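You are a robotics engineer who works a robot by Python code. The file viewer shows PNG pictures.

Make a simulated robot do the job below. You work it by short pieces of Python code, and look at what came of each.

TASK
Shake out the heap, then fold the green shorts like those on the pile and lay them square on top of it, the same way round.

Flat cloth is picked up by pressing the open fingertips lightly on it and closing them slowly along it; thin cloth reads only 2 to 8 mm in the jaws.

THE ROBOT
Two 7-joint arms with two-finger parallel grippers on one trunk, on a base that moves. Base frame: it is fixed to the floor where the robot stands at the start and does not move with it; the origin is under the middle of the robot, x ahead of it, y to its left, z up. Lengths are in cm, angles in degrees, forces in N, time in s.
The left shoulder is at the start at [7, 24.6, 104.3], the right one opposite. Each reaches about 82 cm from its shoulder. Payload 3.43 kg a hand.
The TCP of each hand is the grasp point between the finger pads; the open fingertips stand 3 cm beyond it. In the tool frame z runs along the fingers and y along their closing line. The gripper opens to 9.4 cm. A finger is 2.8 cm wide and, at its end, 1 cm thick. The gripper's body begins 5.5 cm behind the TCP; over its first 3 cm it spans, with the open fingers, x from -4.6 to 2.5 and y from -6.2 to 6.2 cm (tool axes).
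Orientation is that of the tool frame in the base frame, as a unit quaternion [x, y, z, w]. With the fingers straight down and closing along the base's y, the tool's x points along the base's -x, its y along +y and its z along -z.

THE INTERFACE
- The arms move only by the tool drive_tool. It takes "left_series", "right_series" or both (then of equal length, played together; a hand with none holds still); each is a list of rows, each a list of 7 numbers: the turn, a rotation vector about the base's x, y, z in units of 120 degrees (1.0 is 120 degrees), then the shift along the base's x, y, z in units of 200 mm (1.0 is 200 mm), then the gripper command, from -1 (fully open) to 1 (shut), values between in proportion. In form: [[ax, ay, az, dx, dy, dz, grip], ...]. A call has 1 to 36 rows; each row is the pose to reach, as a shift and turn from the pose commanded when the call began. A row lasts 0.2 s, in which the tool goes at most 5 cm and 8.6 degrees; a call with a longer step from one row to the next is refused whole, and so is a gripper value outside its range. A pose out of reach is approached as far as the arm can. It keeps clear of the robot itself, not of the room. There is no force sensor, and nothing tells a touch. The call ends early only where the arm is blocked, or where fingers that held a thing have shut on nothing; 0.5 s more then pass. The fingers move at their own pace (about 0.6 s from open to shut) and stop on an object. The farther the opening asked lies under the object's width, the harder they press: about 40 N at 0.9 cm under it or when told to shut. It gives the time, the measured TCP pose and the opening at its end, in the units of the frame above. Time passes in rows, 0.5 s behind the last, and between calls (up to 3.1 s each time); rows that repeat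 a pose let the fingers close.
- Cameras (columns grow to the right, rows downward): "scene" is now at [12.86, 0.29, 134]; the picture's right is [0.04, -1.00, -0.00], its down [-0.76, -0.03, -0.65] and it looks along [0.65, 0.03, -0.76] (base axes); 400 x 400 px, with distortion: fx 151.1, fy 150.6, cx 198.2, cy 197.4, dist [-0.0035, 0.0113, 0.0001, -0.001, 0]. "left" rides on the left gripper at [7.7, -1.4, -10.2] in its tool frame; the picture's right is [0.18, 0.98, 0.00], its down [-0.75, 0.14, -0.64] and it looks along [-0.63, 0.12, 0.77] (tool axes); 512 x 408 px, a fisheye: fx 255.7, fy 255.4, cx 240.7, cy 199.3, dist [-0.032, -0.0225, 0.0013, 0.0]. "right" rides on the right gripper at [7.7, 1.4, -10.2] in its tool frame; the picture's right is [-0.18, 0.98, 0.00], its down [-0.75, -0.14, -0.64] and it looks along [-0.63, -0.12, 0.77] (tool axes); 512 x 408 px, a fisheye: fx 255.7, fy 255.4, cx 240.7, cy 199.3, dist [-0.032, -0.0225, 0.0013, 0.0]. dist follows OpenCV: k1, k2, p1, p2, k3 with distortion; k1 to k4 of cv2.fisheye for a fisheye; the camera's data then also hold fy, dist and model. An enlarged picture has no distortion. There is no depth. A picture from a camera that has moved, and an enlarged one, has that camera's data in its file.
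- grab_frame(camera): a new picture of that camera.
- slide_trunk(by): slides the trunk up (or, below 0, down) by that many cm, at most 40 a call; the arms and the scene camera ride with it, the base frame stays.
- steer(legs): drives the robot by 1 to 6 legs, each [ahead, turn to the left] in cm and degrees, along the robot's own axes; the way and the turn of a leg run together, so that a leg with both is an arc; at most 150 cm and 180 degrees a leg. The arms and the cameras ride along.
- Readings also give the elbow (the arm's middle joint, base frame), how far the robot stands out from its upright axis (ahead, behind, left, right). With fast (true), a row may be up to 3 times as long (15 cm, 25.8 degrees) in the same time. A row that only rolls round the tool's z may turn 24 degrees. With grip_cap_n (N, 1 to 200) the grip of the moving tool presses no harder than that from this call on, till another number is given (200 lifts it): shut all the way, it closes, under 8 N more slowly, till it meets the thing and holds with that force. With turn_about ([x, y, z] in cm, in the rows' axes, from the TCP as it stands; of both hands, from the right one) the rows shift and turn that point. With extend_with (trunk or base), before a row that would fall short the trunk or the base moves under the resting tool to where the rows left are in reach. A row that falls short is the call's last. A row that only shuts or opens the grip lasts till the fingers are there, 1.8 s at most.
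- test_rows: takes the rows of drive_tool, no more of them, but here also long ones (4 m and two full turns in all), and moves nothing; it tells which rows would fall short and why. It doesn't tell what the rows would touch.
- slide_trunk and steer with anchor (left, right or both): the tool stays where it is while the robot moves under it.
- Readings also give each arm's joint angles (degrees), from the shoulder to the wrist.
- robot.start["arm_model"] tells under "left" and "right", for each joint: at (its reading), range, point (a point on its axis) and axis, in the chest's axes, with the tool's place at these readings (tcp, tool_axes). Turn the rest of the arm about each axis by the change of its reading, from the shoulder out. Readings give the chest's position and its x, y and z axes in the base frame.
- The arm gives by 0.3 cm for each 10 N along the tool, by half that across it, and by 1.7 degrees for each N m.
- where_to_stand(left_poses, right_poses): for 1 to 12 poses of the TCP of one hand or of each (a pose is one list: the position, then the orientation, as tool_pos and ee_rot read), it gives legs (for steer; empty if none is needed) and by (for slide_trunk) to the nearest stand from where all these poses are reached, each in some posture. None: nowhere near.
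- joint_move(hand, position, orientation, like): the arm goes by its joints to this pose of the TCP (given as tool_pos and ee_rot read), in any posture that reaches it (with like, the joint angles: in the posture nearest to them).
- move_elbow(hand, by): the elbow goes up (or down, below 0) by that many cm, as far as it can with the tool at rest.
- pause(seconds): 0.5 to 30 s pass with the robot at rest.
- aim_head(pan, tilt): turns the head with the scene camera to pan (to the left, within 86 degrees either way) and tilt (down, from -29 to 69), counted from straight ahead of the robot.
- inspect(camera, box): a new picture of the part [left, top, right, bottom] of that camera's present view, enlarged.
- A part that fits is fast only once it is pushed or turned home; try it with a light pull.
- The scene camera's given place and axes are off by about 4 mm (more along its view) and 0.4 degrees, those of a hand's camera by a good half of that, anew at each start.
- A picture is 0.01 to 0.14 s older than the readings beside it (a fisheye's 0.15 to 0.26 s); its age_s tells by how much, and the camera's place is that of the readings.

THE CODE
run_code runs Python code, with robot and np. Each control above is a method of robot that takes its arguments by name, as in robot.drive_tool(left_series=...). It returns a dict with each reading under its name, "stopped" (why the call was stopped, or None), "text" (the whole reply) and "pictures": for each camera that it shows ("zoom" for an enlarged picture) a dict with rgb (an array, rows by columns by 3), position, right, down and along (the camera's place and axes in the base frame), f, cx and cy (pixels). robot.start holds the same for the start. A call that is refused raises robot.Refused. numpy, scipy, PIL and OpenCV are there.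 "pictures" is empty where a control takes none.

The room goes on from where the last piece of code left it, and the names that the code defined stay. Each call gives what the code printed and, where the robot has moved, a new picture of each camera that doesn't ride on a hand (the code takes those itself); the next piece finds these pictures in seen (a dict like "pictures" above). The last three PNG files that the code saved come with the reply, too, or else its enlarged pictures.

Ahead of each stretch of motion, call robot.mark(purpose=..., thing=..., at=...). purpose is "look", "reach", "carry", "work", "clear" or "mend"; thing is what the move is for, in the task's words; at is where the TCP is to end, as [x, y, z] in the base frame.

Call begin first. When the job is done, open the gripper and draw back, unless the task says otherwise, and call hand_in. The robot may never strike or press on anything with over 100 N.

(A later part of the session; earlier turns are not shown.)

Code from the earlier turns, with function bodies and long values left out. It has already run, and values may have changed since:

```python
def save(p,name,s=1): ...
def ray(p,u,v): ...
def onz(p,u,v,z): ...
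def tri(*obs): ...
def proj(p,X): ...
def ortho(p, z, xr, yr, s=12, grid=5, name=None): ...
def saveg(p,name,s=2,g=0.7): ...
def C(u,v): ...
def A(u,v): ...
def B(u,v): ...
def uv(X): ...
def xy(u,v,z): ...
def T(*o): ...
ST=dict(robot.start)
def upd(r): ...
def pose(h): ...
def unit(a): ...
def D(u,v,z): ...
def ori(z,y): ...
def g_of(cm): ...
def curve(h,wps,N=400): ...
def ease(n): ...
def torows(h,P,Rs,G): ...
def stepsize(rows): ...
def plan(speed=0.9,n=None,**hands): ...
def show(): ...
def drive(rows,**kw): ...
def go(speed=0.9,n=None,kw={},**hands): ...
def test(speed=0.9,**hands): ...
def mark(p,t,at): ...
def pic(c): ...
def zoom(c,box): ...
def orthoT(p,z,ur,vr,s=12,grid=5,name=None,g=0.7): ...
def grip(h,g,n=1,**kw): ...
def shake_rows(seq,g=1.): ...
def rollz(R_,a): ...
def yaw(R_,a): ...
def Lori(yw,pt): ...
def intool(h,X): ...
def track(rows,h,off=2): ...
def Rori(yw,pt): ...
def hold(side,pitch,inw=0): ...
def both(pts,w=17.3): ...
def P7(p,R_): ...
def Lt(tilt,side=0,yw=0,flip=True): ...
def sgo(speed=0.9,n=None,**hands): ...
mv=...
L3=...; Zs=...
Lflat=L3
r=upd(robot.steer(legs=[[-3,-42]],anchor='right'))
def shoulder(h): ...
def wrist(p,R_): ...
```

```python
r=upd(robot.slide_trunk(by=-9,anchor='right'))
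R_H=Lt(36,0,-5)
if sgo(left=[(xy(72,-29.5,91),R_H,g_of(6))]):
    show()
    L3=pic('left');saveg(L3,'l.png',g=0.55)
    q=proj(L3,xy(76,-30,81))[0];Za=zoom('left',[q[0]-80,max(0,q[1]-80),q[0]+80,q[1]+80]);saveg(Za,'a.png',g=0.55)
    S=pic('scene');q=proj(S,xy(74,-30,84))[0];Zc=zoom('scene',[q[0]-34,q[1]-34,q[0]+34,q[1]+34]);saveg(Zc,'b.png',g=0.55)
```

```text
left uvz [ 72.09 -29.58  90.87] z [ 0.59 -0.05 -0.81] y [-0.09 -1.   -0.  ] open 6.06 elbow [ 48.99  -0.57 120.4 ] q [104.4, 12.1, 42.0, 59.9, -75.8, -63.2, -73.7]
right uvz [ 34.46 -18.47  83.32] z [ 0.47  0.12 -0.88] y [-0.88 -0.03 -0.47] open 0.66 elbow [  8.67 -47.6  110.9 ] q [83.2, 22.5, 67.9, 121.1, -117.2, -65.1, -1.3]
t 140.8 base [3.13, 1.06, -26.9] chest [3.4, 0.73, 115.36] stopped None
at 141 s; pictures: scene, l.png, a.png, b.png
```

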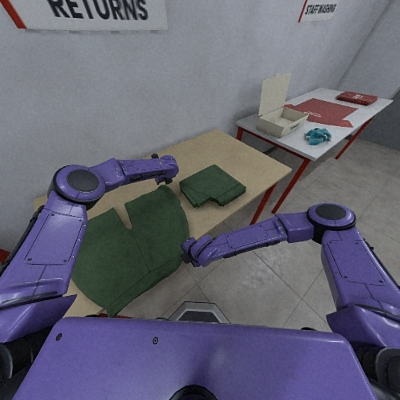

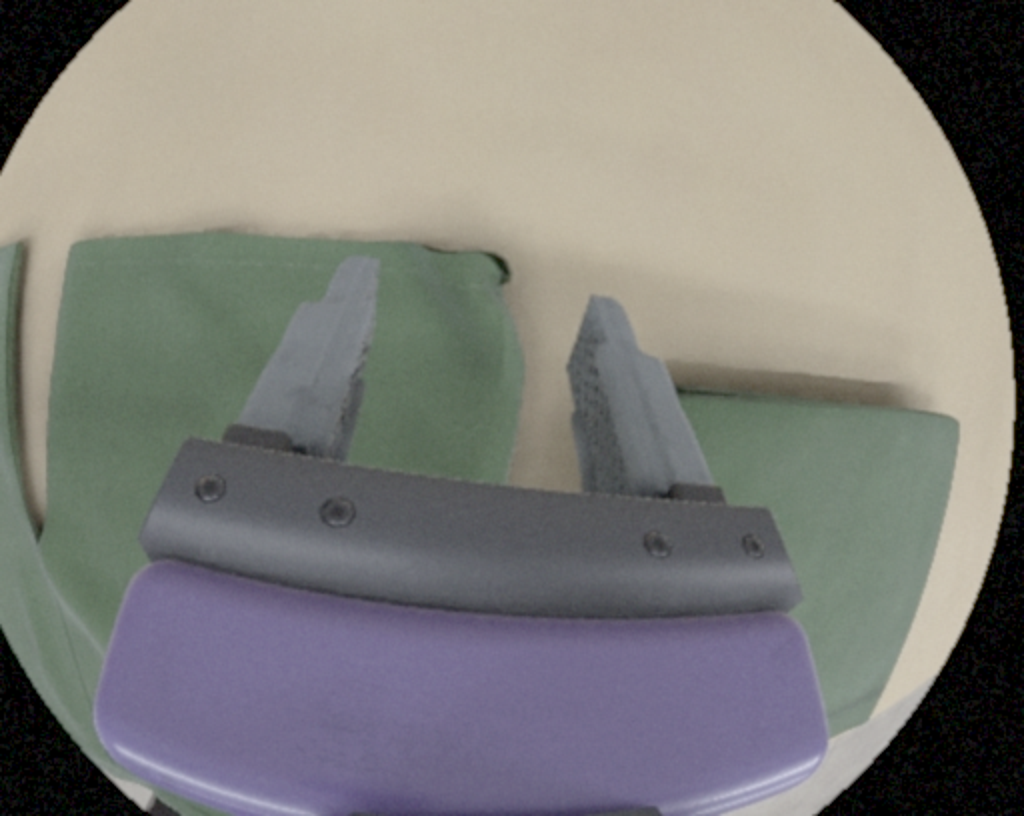

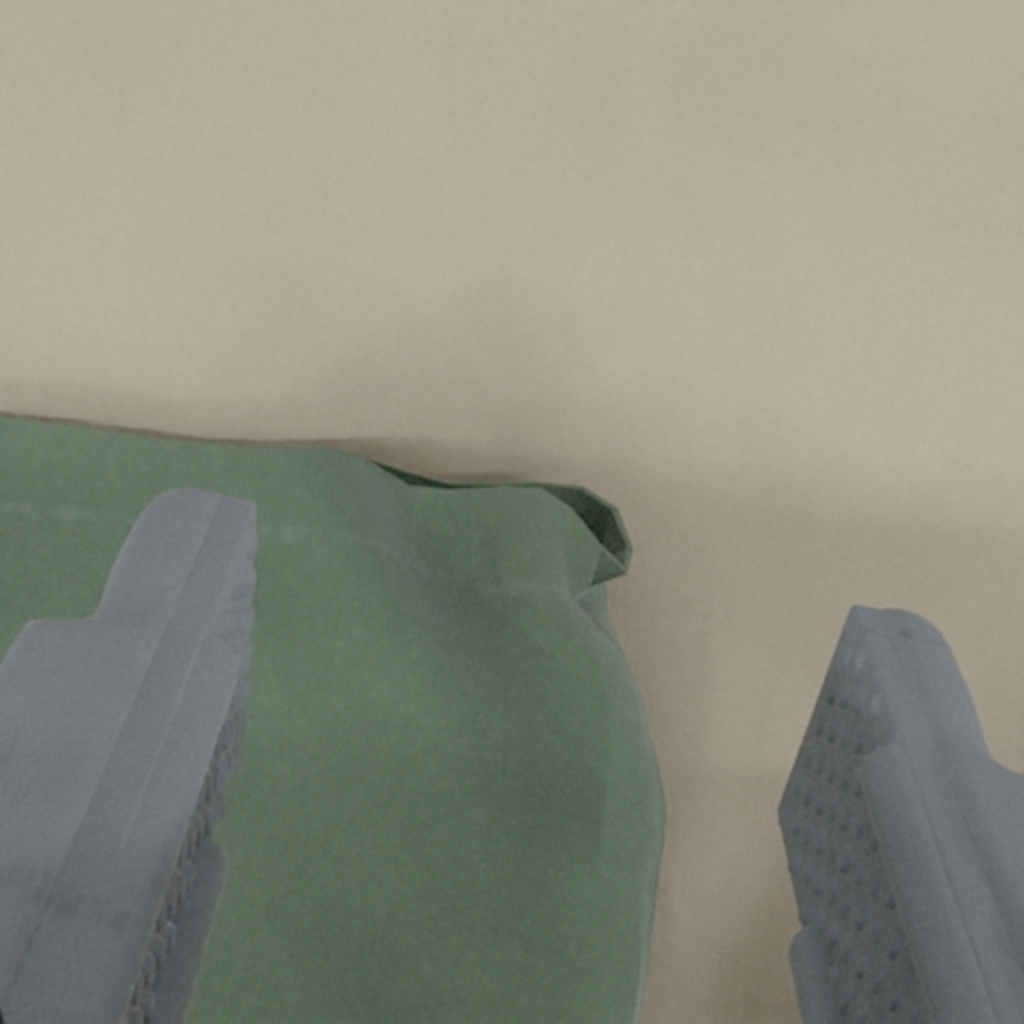

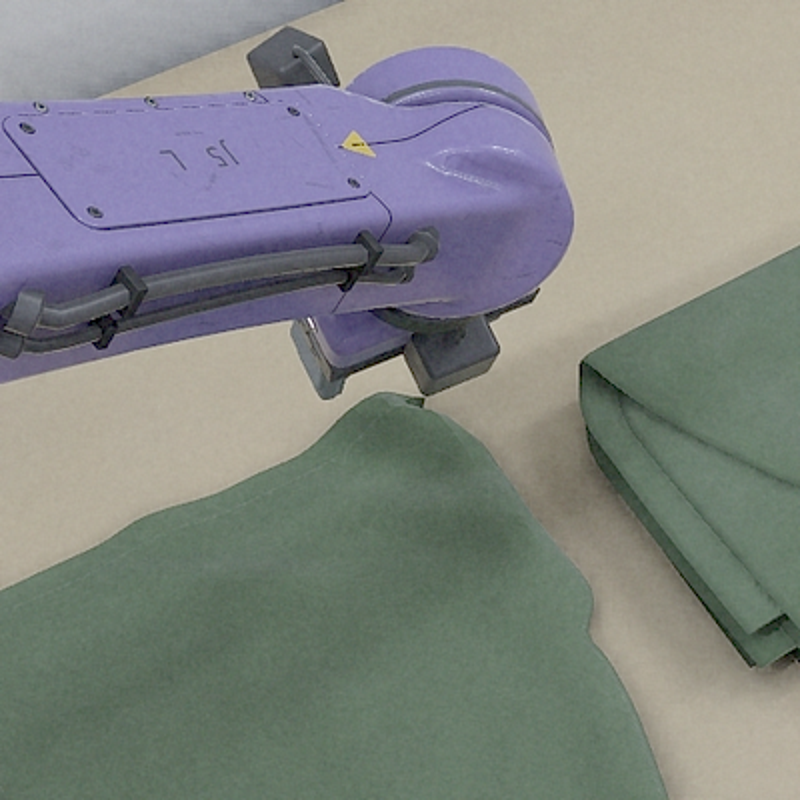

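```python
print('corner',T((Za,626/2,572/2),(Zc,425/2,399/2)))
print('notch',T((Za,575/2,598/2),(Zc,420/2,409/2)))
print('inner hem R',T((L3,71/2,244/2),(Lflat,805/2,344/2)),'inner hem L',T((L3,22/2,241/2),(Lflat,777/2,300/2)))
print('pile FR',T((L3,958/2,423/2),(Lflat,945/2,615/2)))
for zz in (81,82,83): print(zz,[uv(onz(Za,a/2,b/2,zz))[:2] for a,b in ((450,486),(540,488),(626,572),(608,625),(650,740),(664,815),(642,1000))])
print([uv(onz(Lflat,a/2,b/2,80.8)) for a,b in ((497,85),(515,87),(777,300),(805,344))])
orthoT(L3,81,(55,90),(-45,-5),s=24,name='o.png',g=0.55);
```

```text
corner (array([ 81.21, -14.21,  81.71]), array([ 76.05, -31.85,  81.71]), [0.27, 0.27])
notch (array([ 80.55, -13.65,  81.8 ]), array([ 75.53, -31.16,  81.8 ]), [0.38, 0.38])
inner hem R (array([78.01, 10.9 , 80.53]), array([78.49, -6.65, 80.53]), [0.13, 0.13]) inner hem L (array([77.54, 16.07, 80.94]), array([79.17, -1.5 , 80.94]), [0.13, 0.13])
pile FR (array([ 84.02, -47.76,  84.52]), array([ 71.35, -65.19,  84.52]), [0.1, 0.1])
81 [array([ 77.36, -28.76]), array([ 77.45, -30.2 ]), array([ 76.23, -31.7 ]), array([ 75.36, -31.46]), array([ 73.54, -32.28]), array([ 72.32, -32.6 ]), array([ 69.22, -32.45])]
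82 [array([ 77.14, -28.73]), array([ 77.23, -30.11]), array([ 76.07, -31.54]), array([ 75.23, -31.31]), array([ 73.49, -32.1 ]), array([ 72.33, -32.41]), array([ 69.36, -32.26])]
83 [array([ 76.93, -28.7 ]), array([ 77.01, -30.02]), array([ 75.9 , -31.38]), array([ 75.1 , -31.16]), array([ 73.45, -31.92]), array([ 72.34, -32.21]), array([ 69.5 , -32.07])]
[array([78.63, 25.62, 80.8 ]), array([79.29, 24.52, 80.8 ]), array([79.39, -1.61, 80.8 ]), array([78.5 , -6.46, 80.8 ])]
at 141 s; pictures: o.png
```

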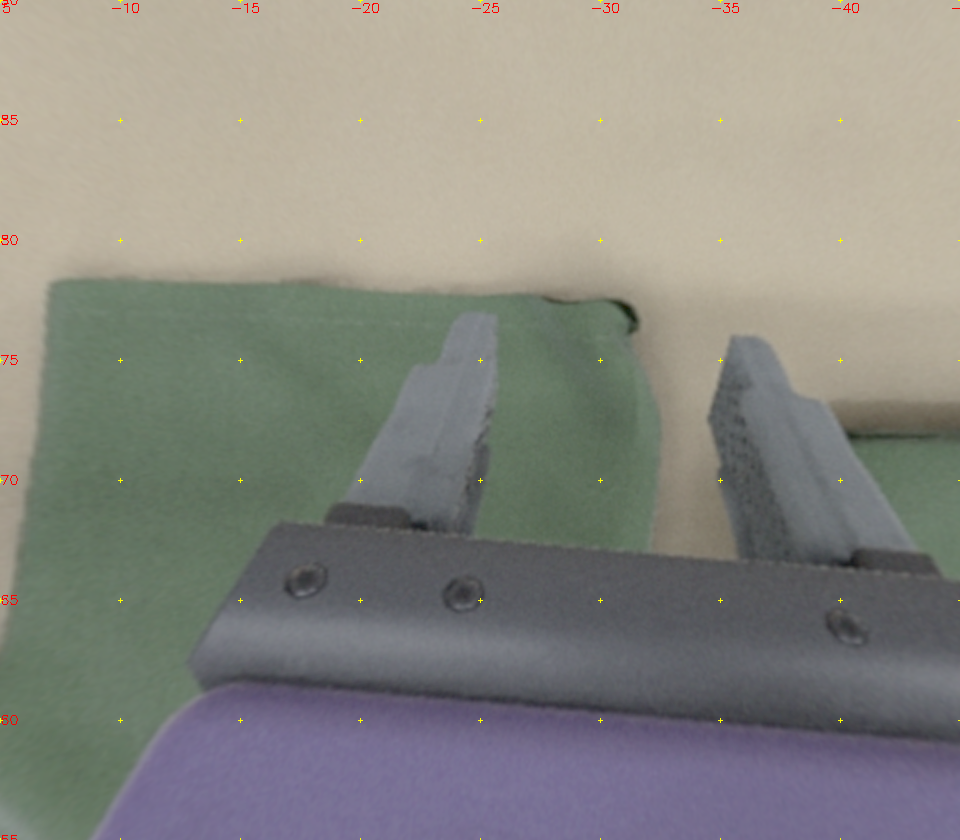

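```python
if sgo(speed=0.5,left=[(xy(73.6,-30.0,86.5),R_H,g_of(6)),(xy(73.9,-30.0,83.55),R_H,g_of(6))]):
    show();saveg(zoom('left',[160,60,340,240]),'a.png',g=0.55)
    mark('work','green shorts: pinch right hem corner',xy(73.9,-28.8,83.55))
    go(n=7,left=[(xy(73.9,-28.8,83.55),R_H,1)]);show()
    saveg(zoom('left',[160,60,340,240]),'b.png',g=0.55)
    S=pic('scene');q=proj(S,xy(72,-28,84))[0];Zc=zoom('scene',[q[0]-34,q[1]-34,q[0]+34,q[1]+34]);saveg(Zc,'c.png',g=0.55)
```

```text
left uvz [ 73.83 -30.    83.57] z [ 0.59 -0.05 -0.81] y [-0.09 -1.   -0.  ] open 6.06 elbow [ 47.83  -2.97 114.1 ] q [92.0, 6.8, 40.3, 44.1, -76.3, -56.5, -79.5]
right uvz [ 34.46 -18.46  83.33] z [ 0.47  0.12 -0.88] y [-0.88 -0.03 -0.47] open 0.66 elbow [  8.67 -47.6  110.9 ] q [83.2, 22.5, 67.9, 121.1, -117.2, -65.0, -1.3]
t 142.3 base [3.13, 1.06, -26.9] chest [3.38, 0.73, 115.36] stopped None
left uvz [ 73.89 -28.78  83.61] z [ 0.58 -0.05 -0.81] y [-0.09 -1.    0.  ] open 0.54 elbow [ 48.85  -1.66 115.  ] q [93.7, 10.1, 41.1, 49.5, -79.7, -56.1, -77.0]
right uvz [ 34.44 -18.47  83.32] z [ 0.47  0.12 -0.88] y [-0.88 -0.03 -0.47] open 0.66 elbow [  8.67 -47.6  110.9 ] q [83.2, 22.5, 67.9, 121.1, -117.2, -65.1, -1.3]
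t 144.8 base [3.13, 1.06, -26.9] chest [3.37, 0.73, 115.33] stopped None
at 145 s; pictures: scene, a.png, b.png, c.png
```

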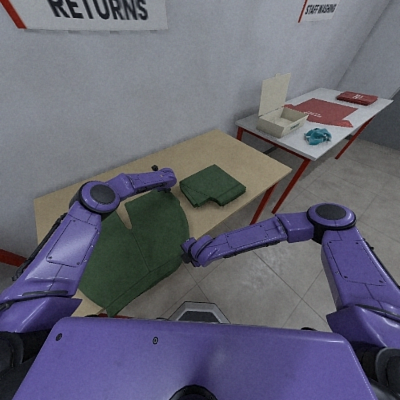

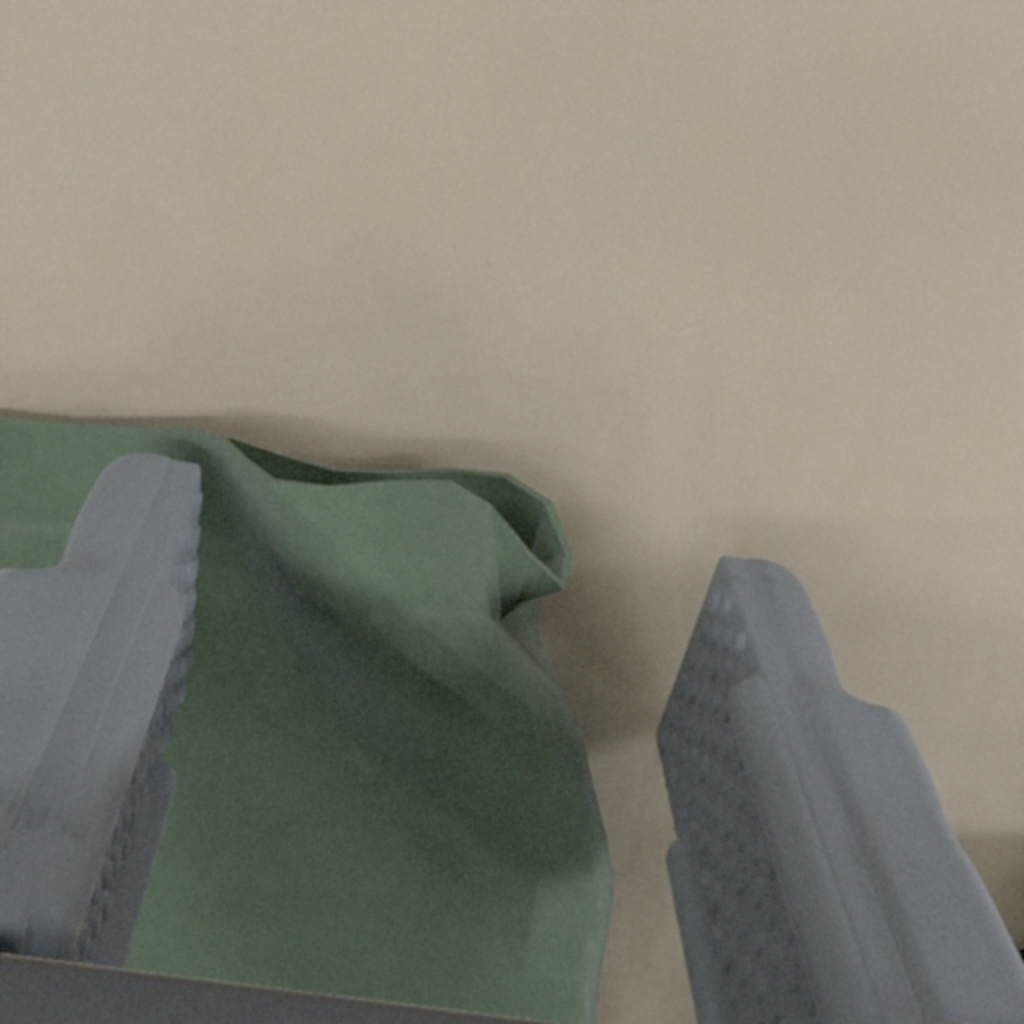

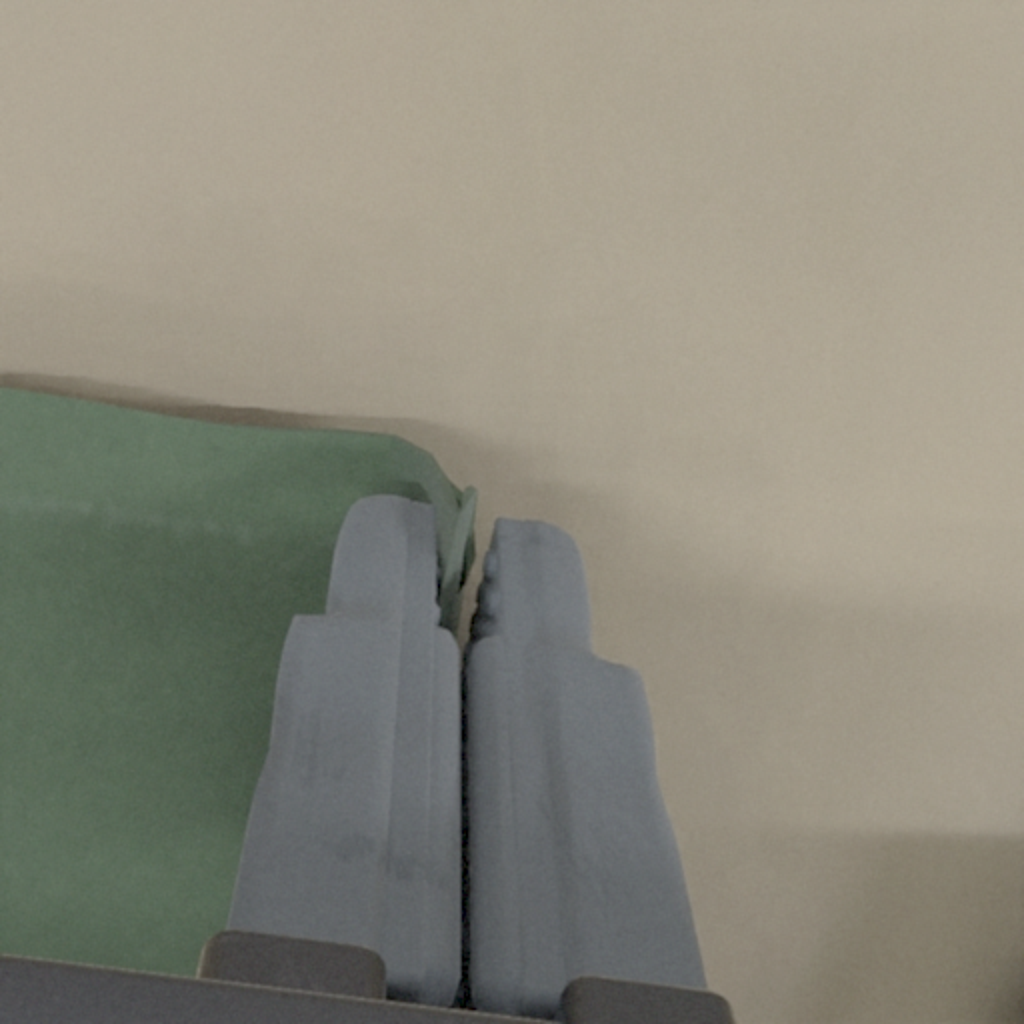

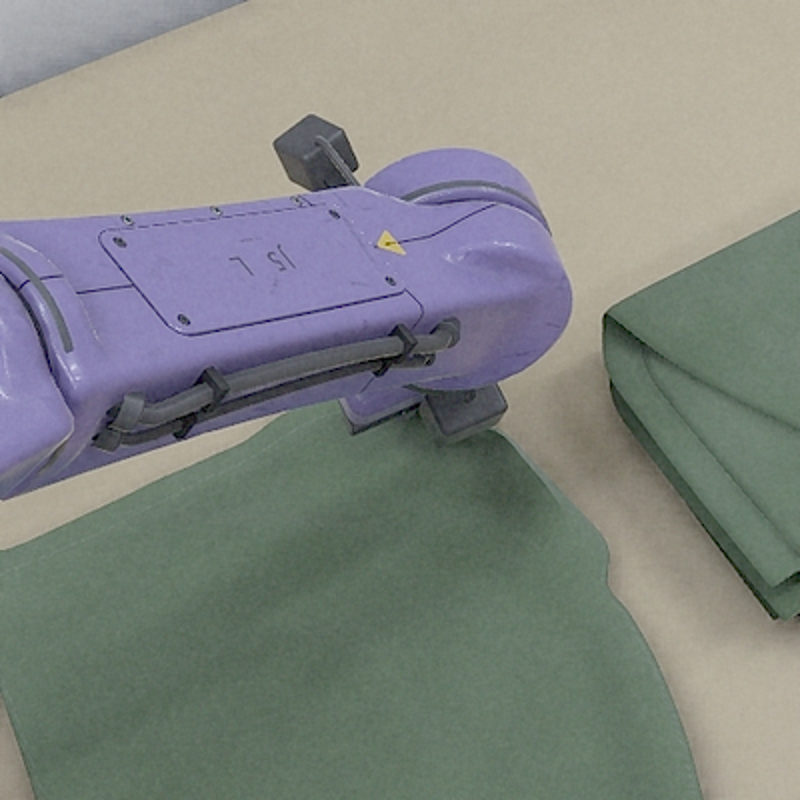

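```python
def tipof(h,o=2.6): p,R_=pose(h);return p+o*R_.as_matrix()[:,2]
L_s=uv(tipof('left'));R_s=uv(tipof('right'));print(L_s,R_s)
L_e=np.array([77.8,21.0,82.6]);R_e=np.array([36.8,14.0,82.4])
def foldwp(phis):
    Lw=[];Rw=[]
    for ph in phis:
        f=(1-np.cos(np.radians(ph)))/2;s=np.sin(np.radians(ph));k=ph/180
        Ltip=L_s+(L_e-L_s)*f+np.array([-0.5*s,0,22*s]);Rtip=R_s+(R_e-R_s)*f+np.array([0.3*s,0,14*s])
        RL=Lt(36+10*s,32*k,-5+5*k);RR=rollz(hold('right',62+4*s,6+4*k),-170*k)
        Lw.append((xy(*Ltip)-2.6*RL.as_matrix()[:,2],RL,1));Rw.append((xy(*Rtip)-2.6*RR.as_matrix()[:,2],RR,1))
    return dict(left=Lw,right=Rw)
w=foldwp(range(0,181,20))
for a,b in zip(w['left'],w['right']): print(uv(a[0]),uv(b[0]),round(np.linalg.norm(a[0]+2.6*a[1].as_matrix()[:,2]-b[0]-2.6*b[1].as_matrix()[:,2]),1),uv(wrist(*a[:2])),uv(wrist(*b[:2])))
test(speed=0.7,**foldwp(range(15,181,15)))
```

```text
[ 75.41 -28.92  81.5 ] [ 35.66 -18.16  81.04]
[ 73.88 -28.78  83.61] [ 34.44 -18.43  83.32] 41.2 [ 62.76 -27.81  98.98] [ 25.57 -20.42 100.01]
[ 73.67 -27.16  91.06] [ 34.63 -17.48  88.18] 40.9 [ 61.71 -25.32 105.71] [ 26.17 -19.62 105.06]
[ 73.63 -22.72  97.68] [ 34.87 -14.71  92.53] 40.7 [ 60.96 -20.12 111.59] [ 26.77 -16.99 109.57]
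[ 73.77 -15.99 102.65] [ 35.13 -10.45  95.85] 40.5 [ 60.58 -12.72 115.93] [ 27.31 -12.88 112.99]
[ 74.06  -7.76 105.38] [35.37 -5.22 97.74] 40.5 [ 60.6   -3.85 118.21] [ 27.7   -7.8  114.93]
[ 74.48   1.   105.54] [35.57  0.34 97.98] 40.5 [ 61.01   5.57 118.14] [ 27.91  -2.38 115.15]
[ 74.96   9.25 103.1 ] [35.71  5.57 96.52] 40.7 [ 61.75  14.55 115.69] [ 27.91   2.7  113.61]
[75.46 16.   98.35] [35.76  9.83 93.56] 41.0 [ 62.76  22.15 111.08] [ 27.7    6.82 110.5 ]
[75.92 20.47 91.86] [35.72 12.6  89.44] 41.3 [ 63.92  27.58 104.76] [ 27.32   9.44 106.19]
[76.27 22.11 84.38] [35.6  13.55 84.66] 41.6 [65.1  30.26 97.42] [ 26.81  10.25 101.18]
right hand would fall short: row 19, 20, 21, 22, 23, 24, 25, 26, 27, 28, 29, 30 (row 19: the arm would meet the robot's body; short by 1.4 cm and 5.0 degrees; no clear posture reaches the last pose from here; with extend_with the robot looks for a place from which the rows are in reach)
at 145 s; pictures: scene
```

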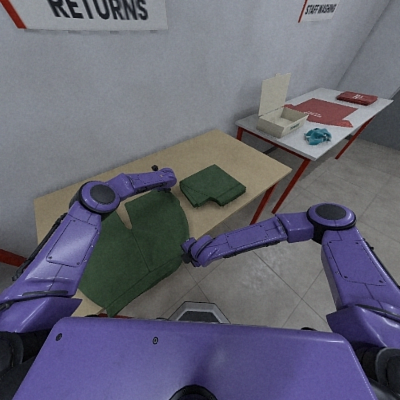

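```python
mark('work','green shorts: fold leg on leg',xy(*L_e))
if sgo(speed=0.7,**foldwp(range(15,91,15))):
    show();L3=pic('left');R3=pic('right');saveg(L3,'l.png',g=0.55);saveg(R3,'r.png')
    saveg(zoom('scene',[50,130,250,330]),'a.png',s=3,g=0.6)
```

```text
left uvz [ 74.26  -3.36 105.76] z [ 0.71 -0.22 -0.66] y [-0.04 -0.96  0.28] open 0.3 elbow [ 46.93  30.97 124.  ] q [157.9, 70.8, 19.3, 115.1, -104.2, -65.1, -68.2]
right uvz [35.43 -2.42 98.06] z [ 0.4   0.14 -0.9 ] y [-0.02 -0.99 -0.16] open 0.67 elbow [ 18.08 -36.41 122.4 ] q [105.1, -6.2, 83.4, 113.8, -81.5, -76.7, -69.2]
t 148.6 base [3.13, 1.06, -26.9] chest [3.39, 0.73, 115.34] stopped None
at 150 s; pictures: scene, l.png, r.png, a.png
```

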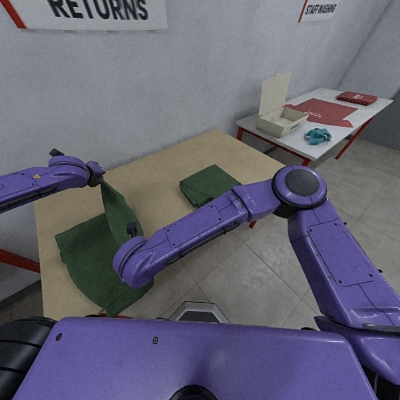

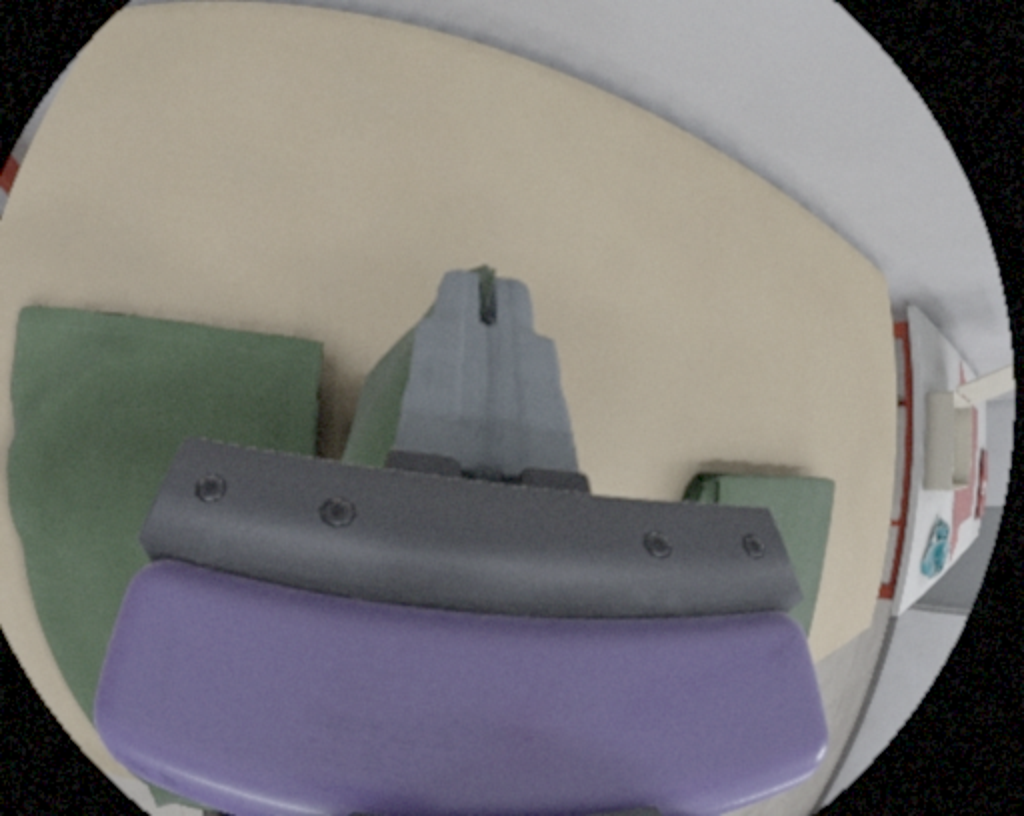

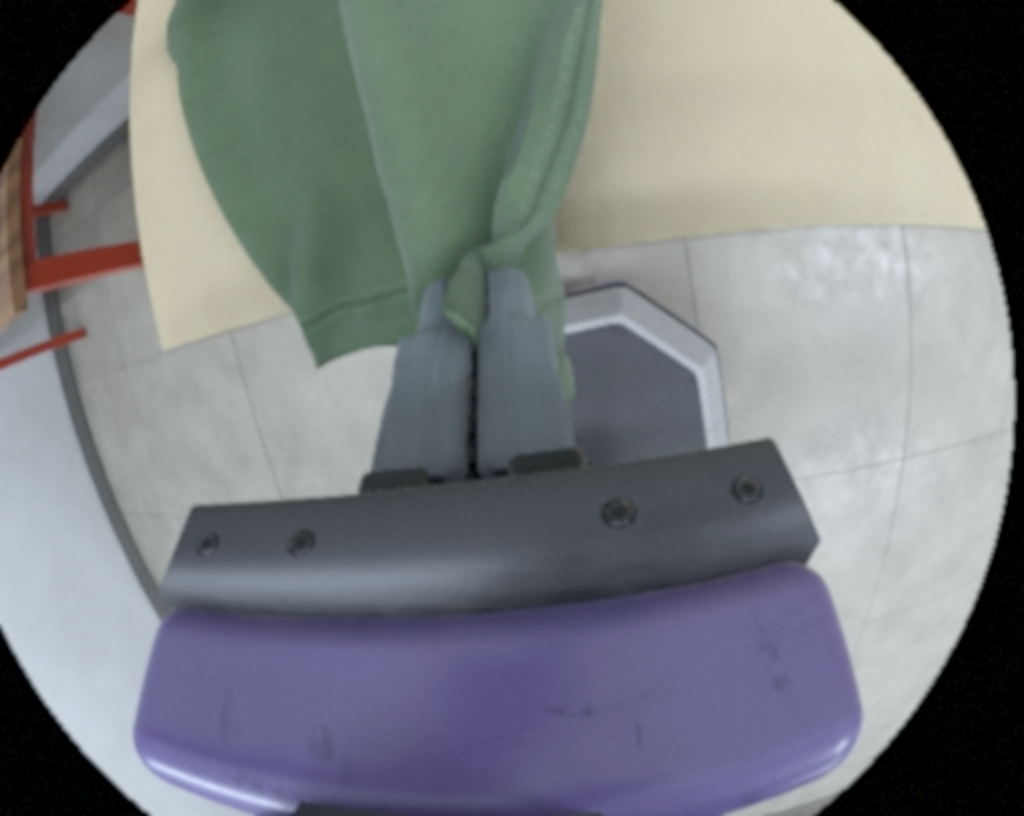

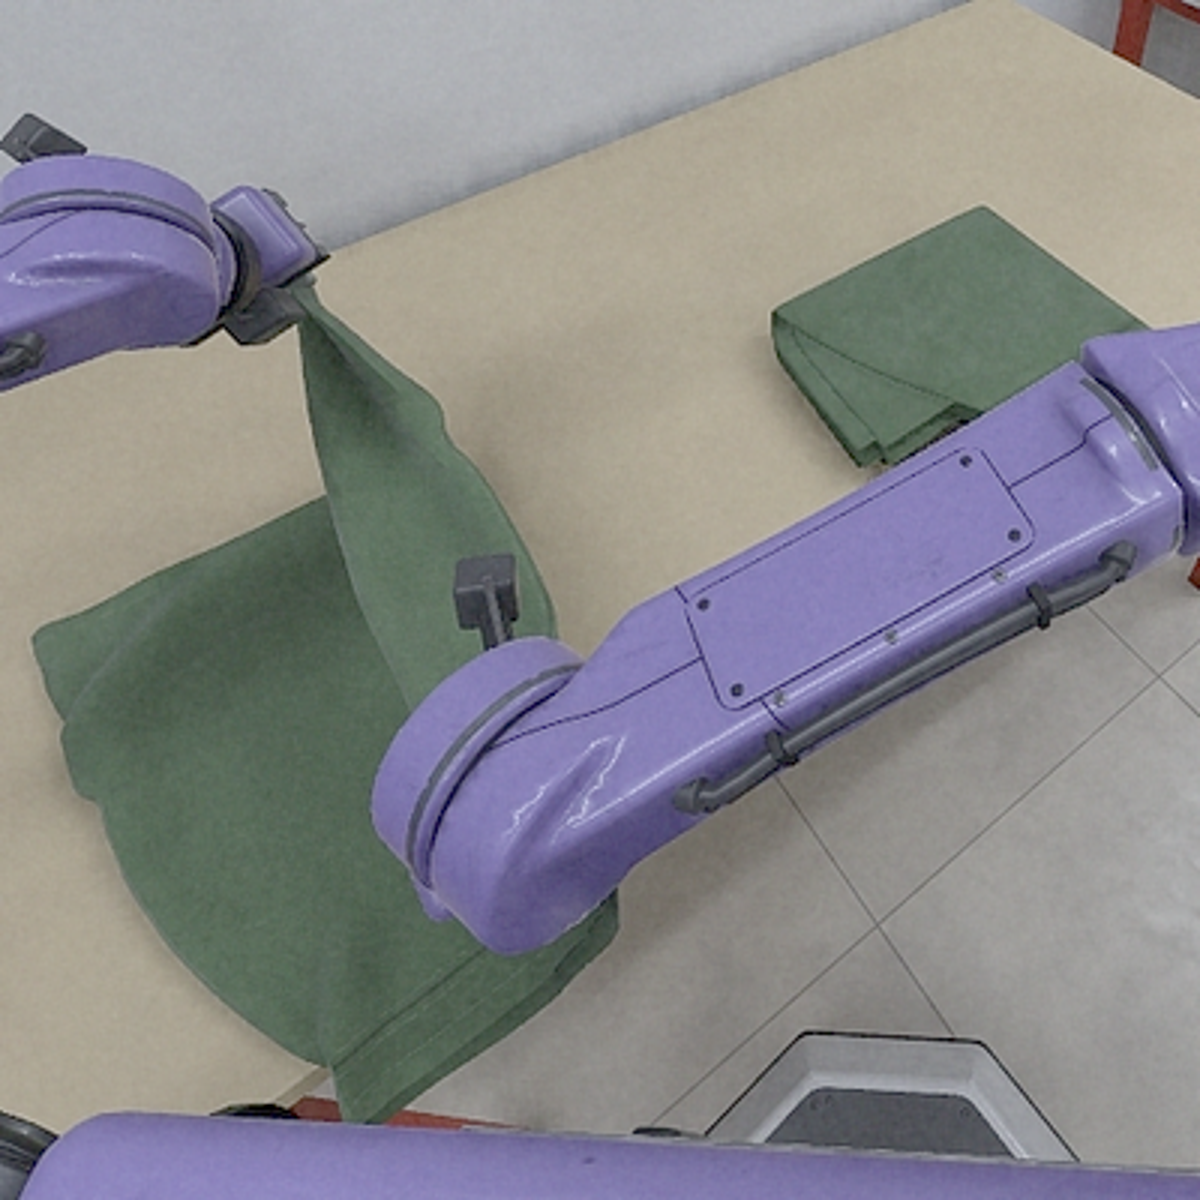

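```python
r=upd(robot.steer(legs=[[-1.5,36]],anchor='both'));show()
test(speed=0.7,**foldwp(range(105,181,15)))
L3=pic('left');saveg(L3,'l.png',g=0.55)
saveg(zoom('scene',[100,120,300,320]),'a.png',s=3,g=0.6)
```

```text
left uvz [ 74.29  -3.62 105.71] z [ 0.71 -0.22 -0.67] y [-0.04 -0.96  0.28] open 0.3 elbow [ 37.84  23.91 126.1 ] q [115.3, 7.1, 53.8, 66.7, -82.3, -43.3, -89.3]
right uvz [35.55 -2.55 98.05] z [ 0.4   0.14 -0.9 ] y [-0.02 -0.99 -0.16] open 0.67 elbow [ 31.53 -36.8  125.9 ] q [114.7, 26.9, 73.0, 138.1, -81.9, -82.3, -41.6]
t 158.7 base [1.86, 0.9, 8.7] chest [1.97, 0.96, 115.32] stopped None
every row is in reach
at 159 s; pictures: scene, l.png, a.png
```

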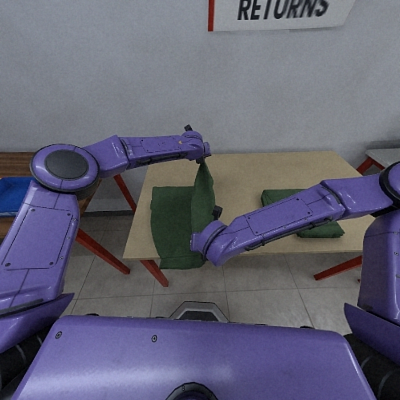

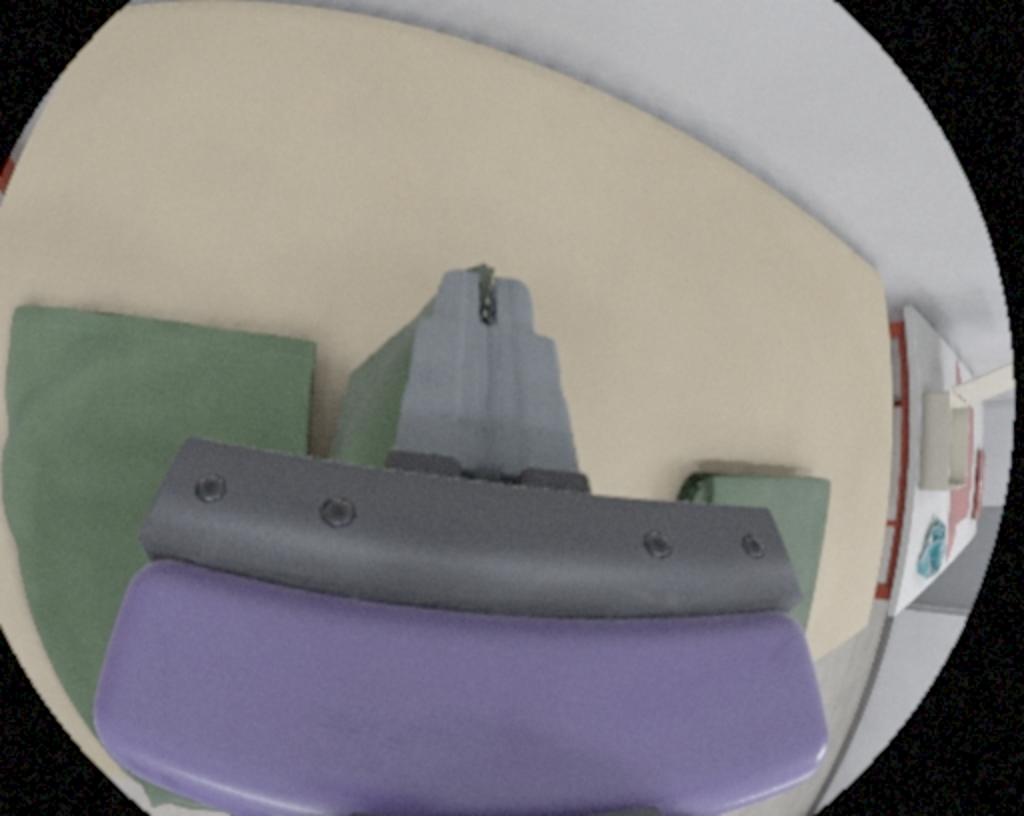

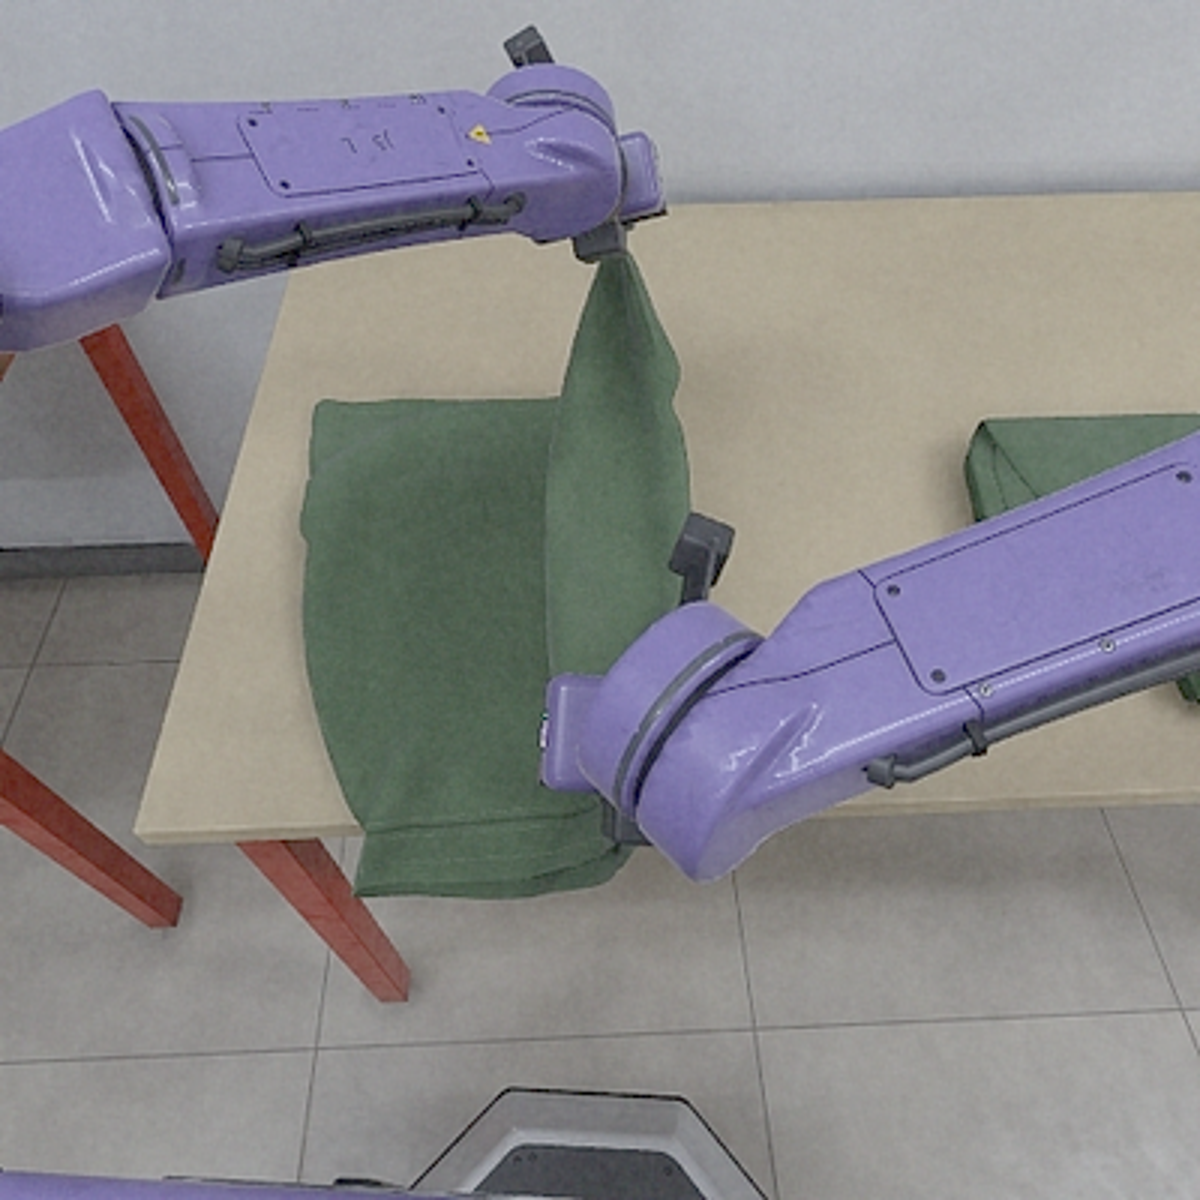

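```python
if sgo(speed=0.8,**foldwp([105,120,135,150,165,172])):
    show();L3=pic('left');R3=pic('right');saveg(L3,'l.png',g=0.55);saveg(R3,'r.png')
    Zs=zoom('scene',[120,150,260,290]);saveg(Zs,'a.png',s=3,g=0.6)
```

```text
left uvz [76.1  21.85 87.43] z [ 0.61 -0.4  -0.68] y [-0.   -0.86  0.51] open 0.3 elbow [ 35.28  40.18 112.9 ] q [86.8, 41.8, 68.0, 64.5, -58.4, -24.7, -151.1]
right uvz [35.62 13.44 86.65] z [ 0.46  0.17 -0.87] y [ 0.87 -0.3   0.39] open 0.69 elbow [ 35.77 -18.59 118.3 ] q [98.4, -10.4, 66.0, 108.1, -98.7, -80.1, -105.9]
t 162.2 base [1.86, 0.9, 8.7] chest [1.94, 0.99, 115.35] stopped None
at 162 s; pictures: scene, l.png, r.png, a.png
```

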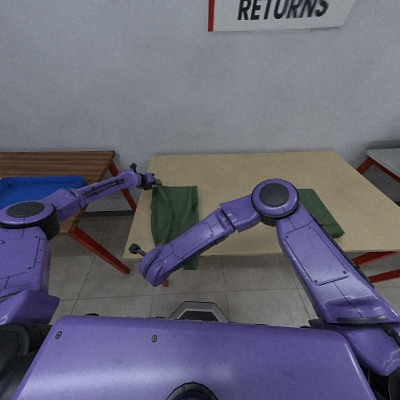

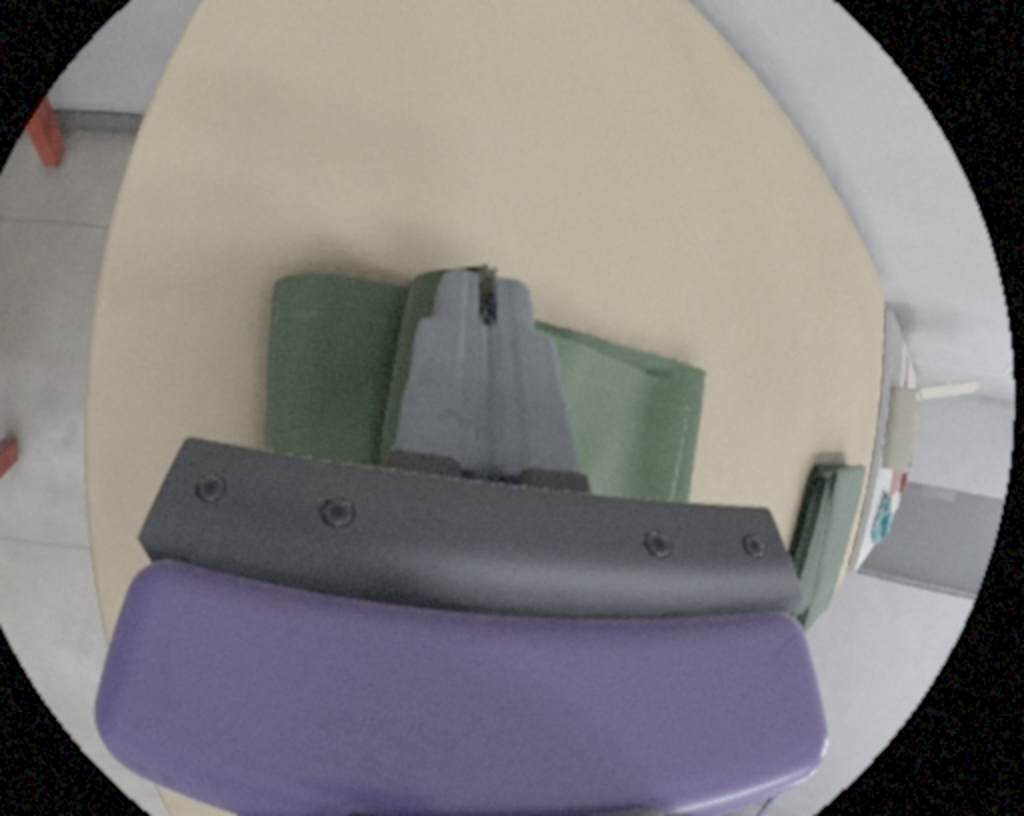

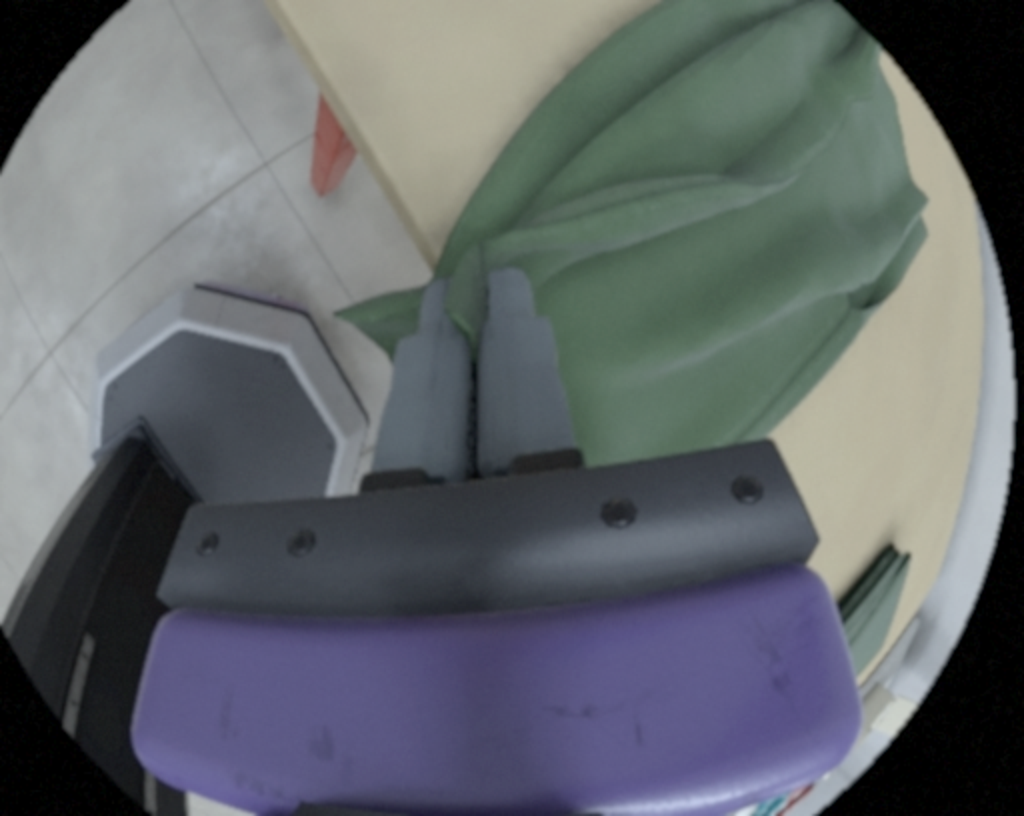

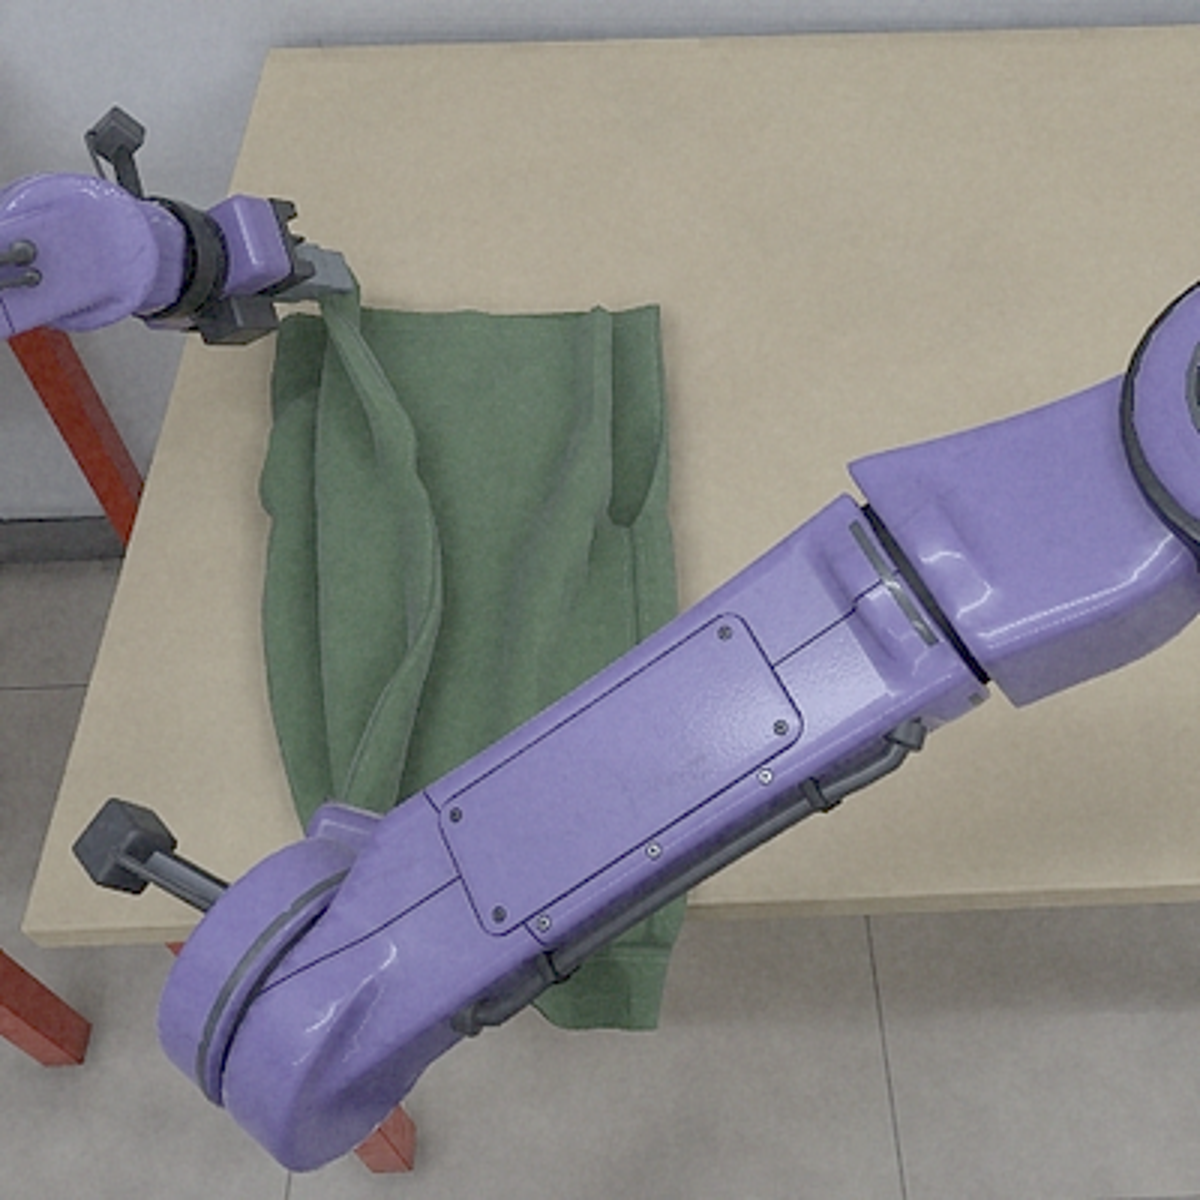

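```python
orthoT(Zs,82,(28,88),(-12,32),s=20,name='o.png',g=0.55)
Za=zoom('right',[220,0,480,220]);saveg(Za,'a.png',g=0.7)
print(T((Zs,418/3,478/3),(R3,790/2,182/2)),T((Zs,440/3,585/3),(R3,715/2,177/2)),T((Zs,627/3,525/3),(R3,850/2,295/2)),T((Zs,600/3,308/3),(R3,926/2,200/2)))
```

```text
(array([56.28, 24.86, 81.75]), array([60.39, 11.77, 81.75]), [3.31, 3.31]) (array([53.77, 24.44, 76.09]), array([57.85, 11.92, 76.09]), [1.84, 1.84]) (array([59.06, 14.61, 80.81]), array([60.82,  1.17, 80.81]), [0.15, 0.15]) (array([75.27, 19.93, 82.38]), array([77.82,  2.76, 82.38]), [0.05, 0.05])
at 162 s; pictures: o.png, a.png
```

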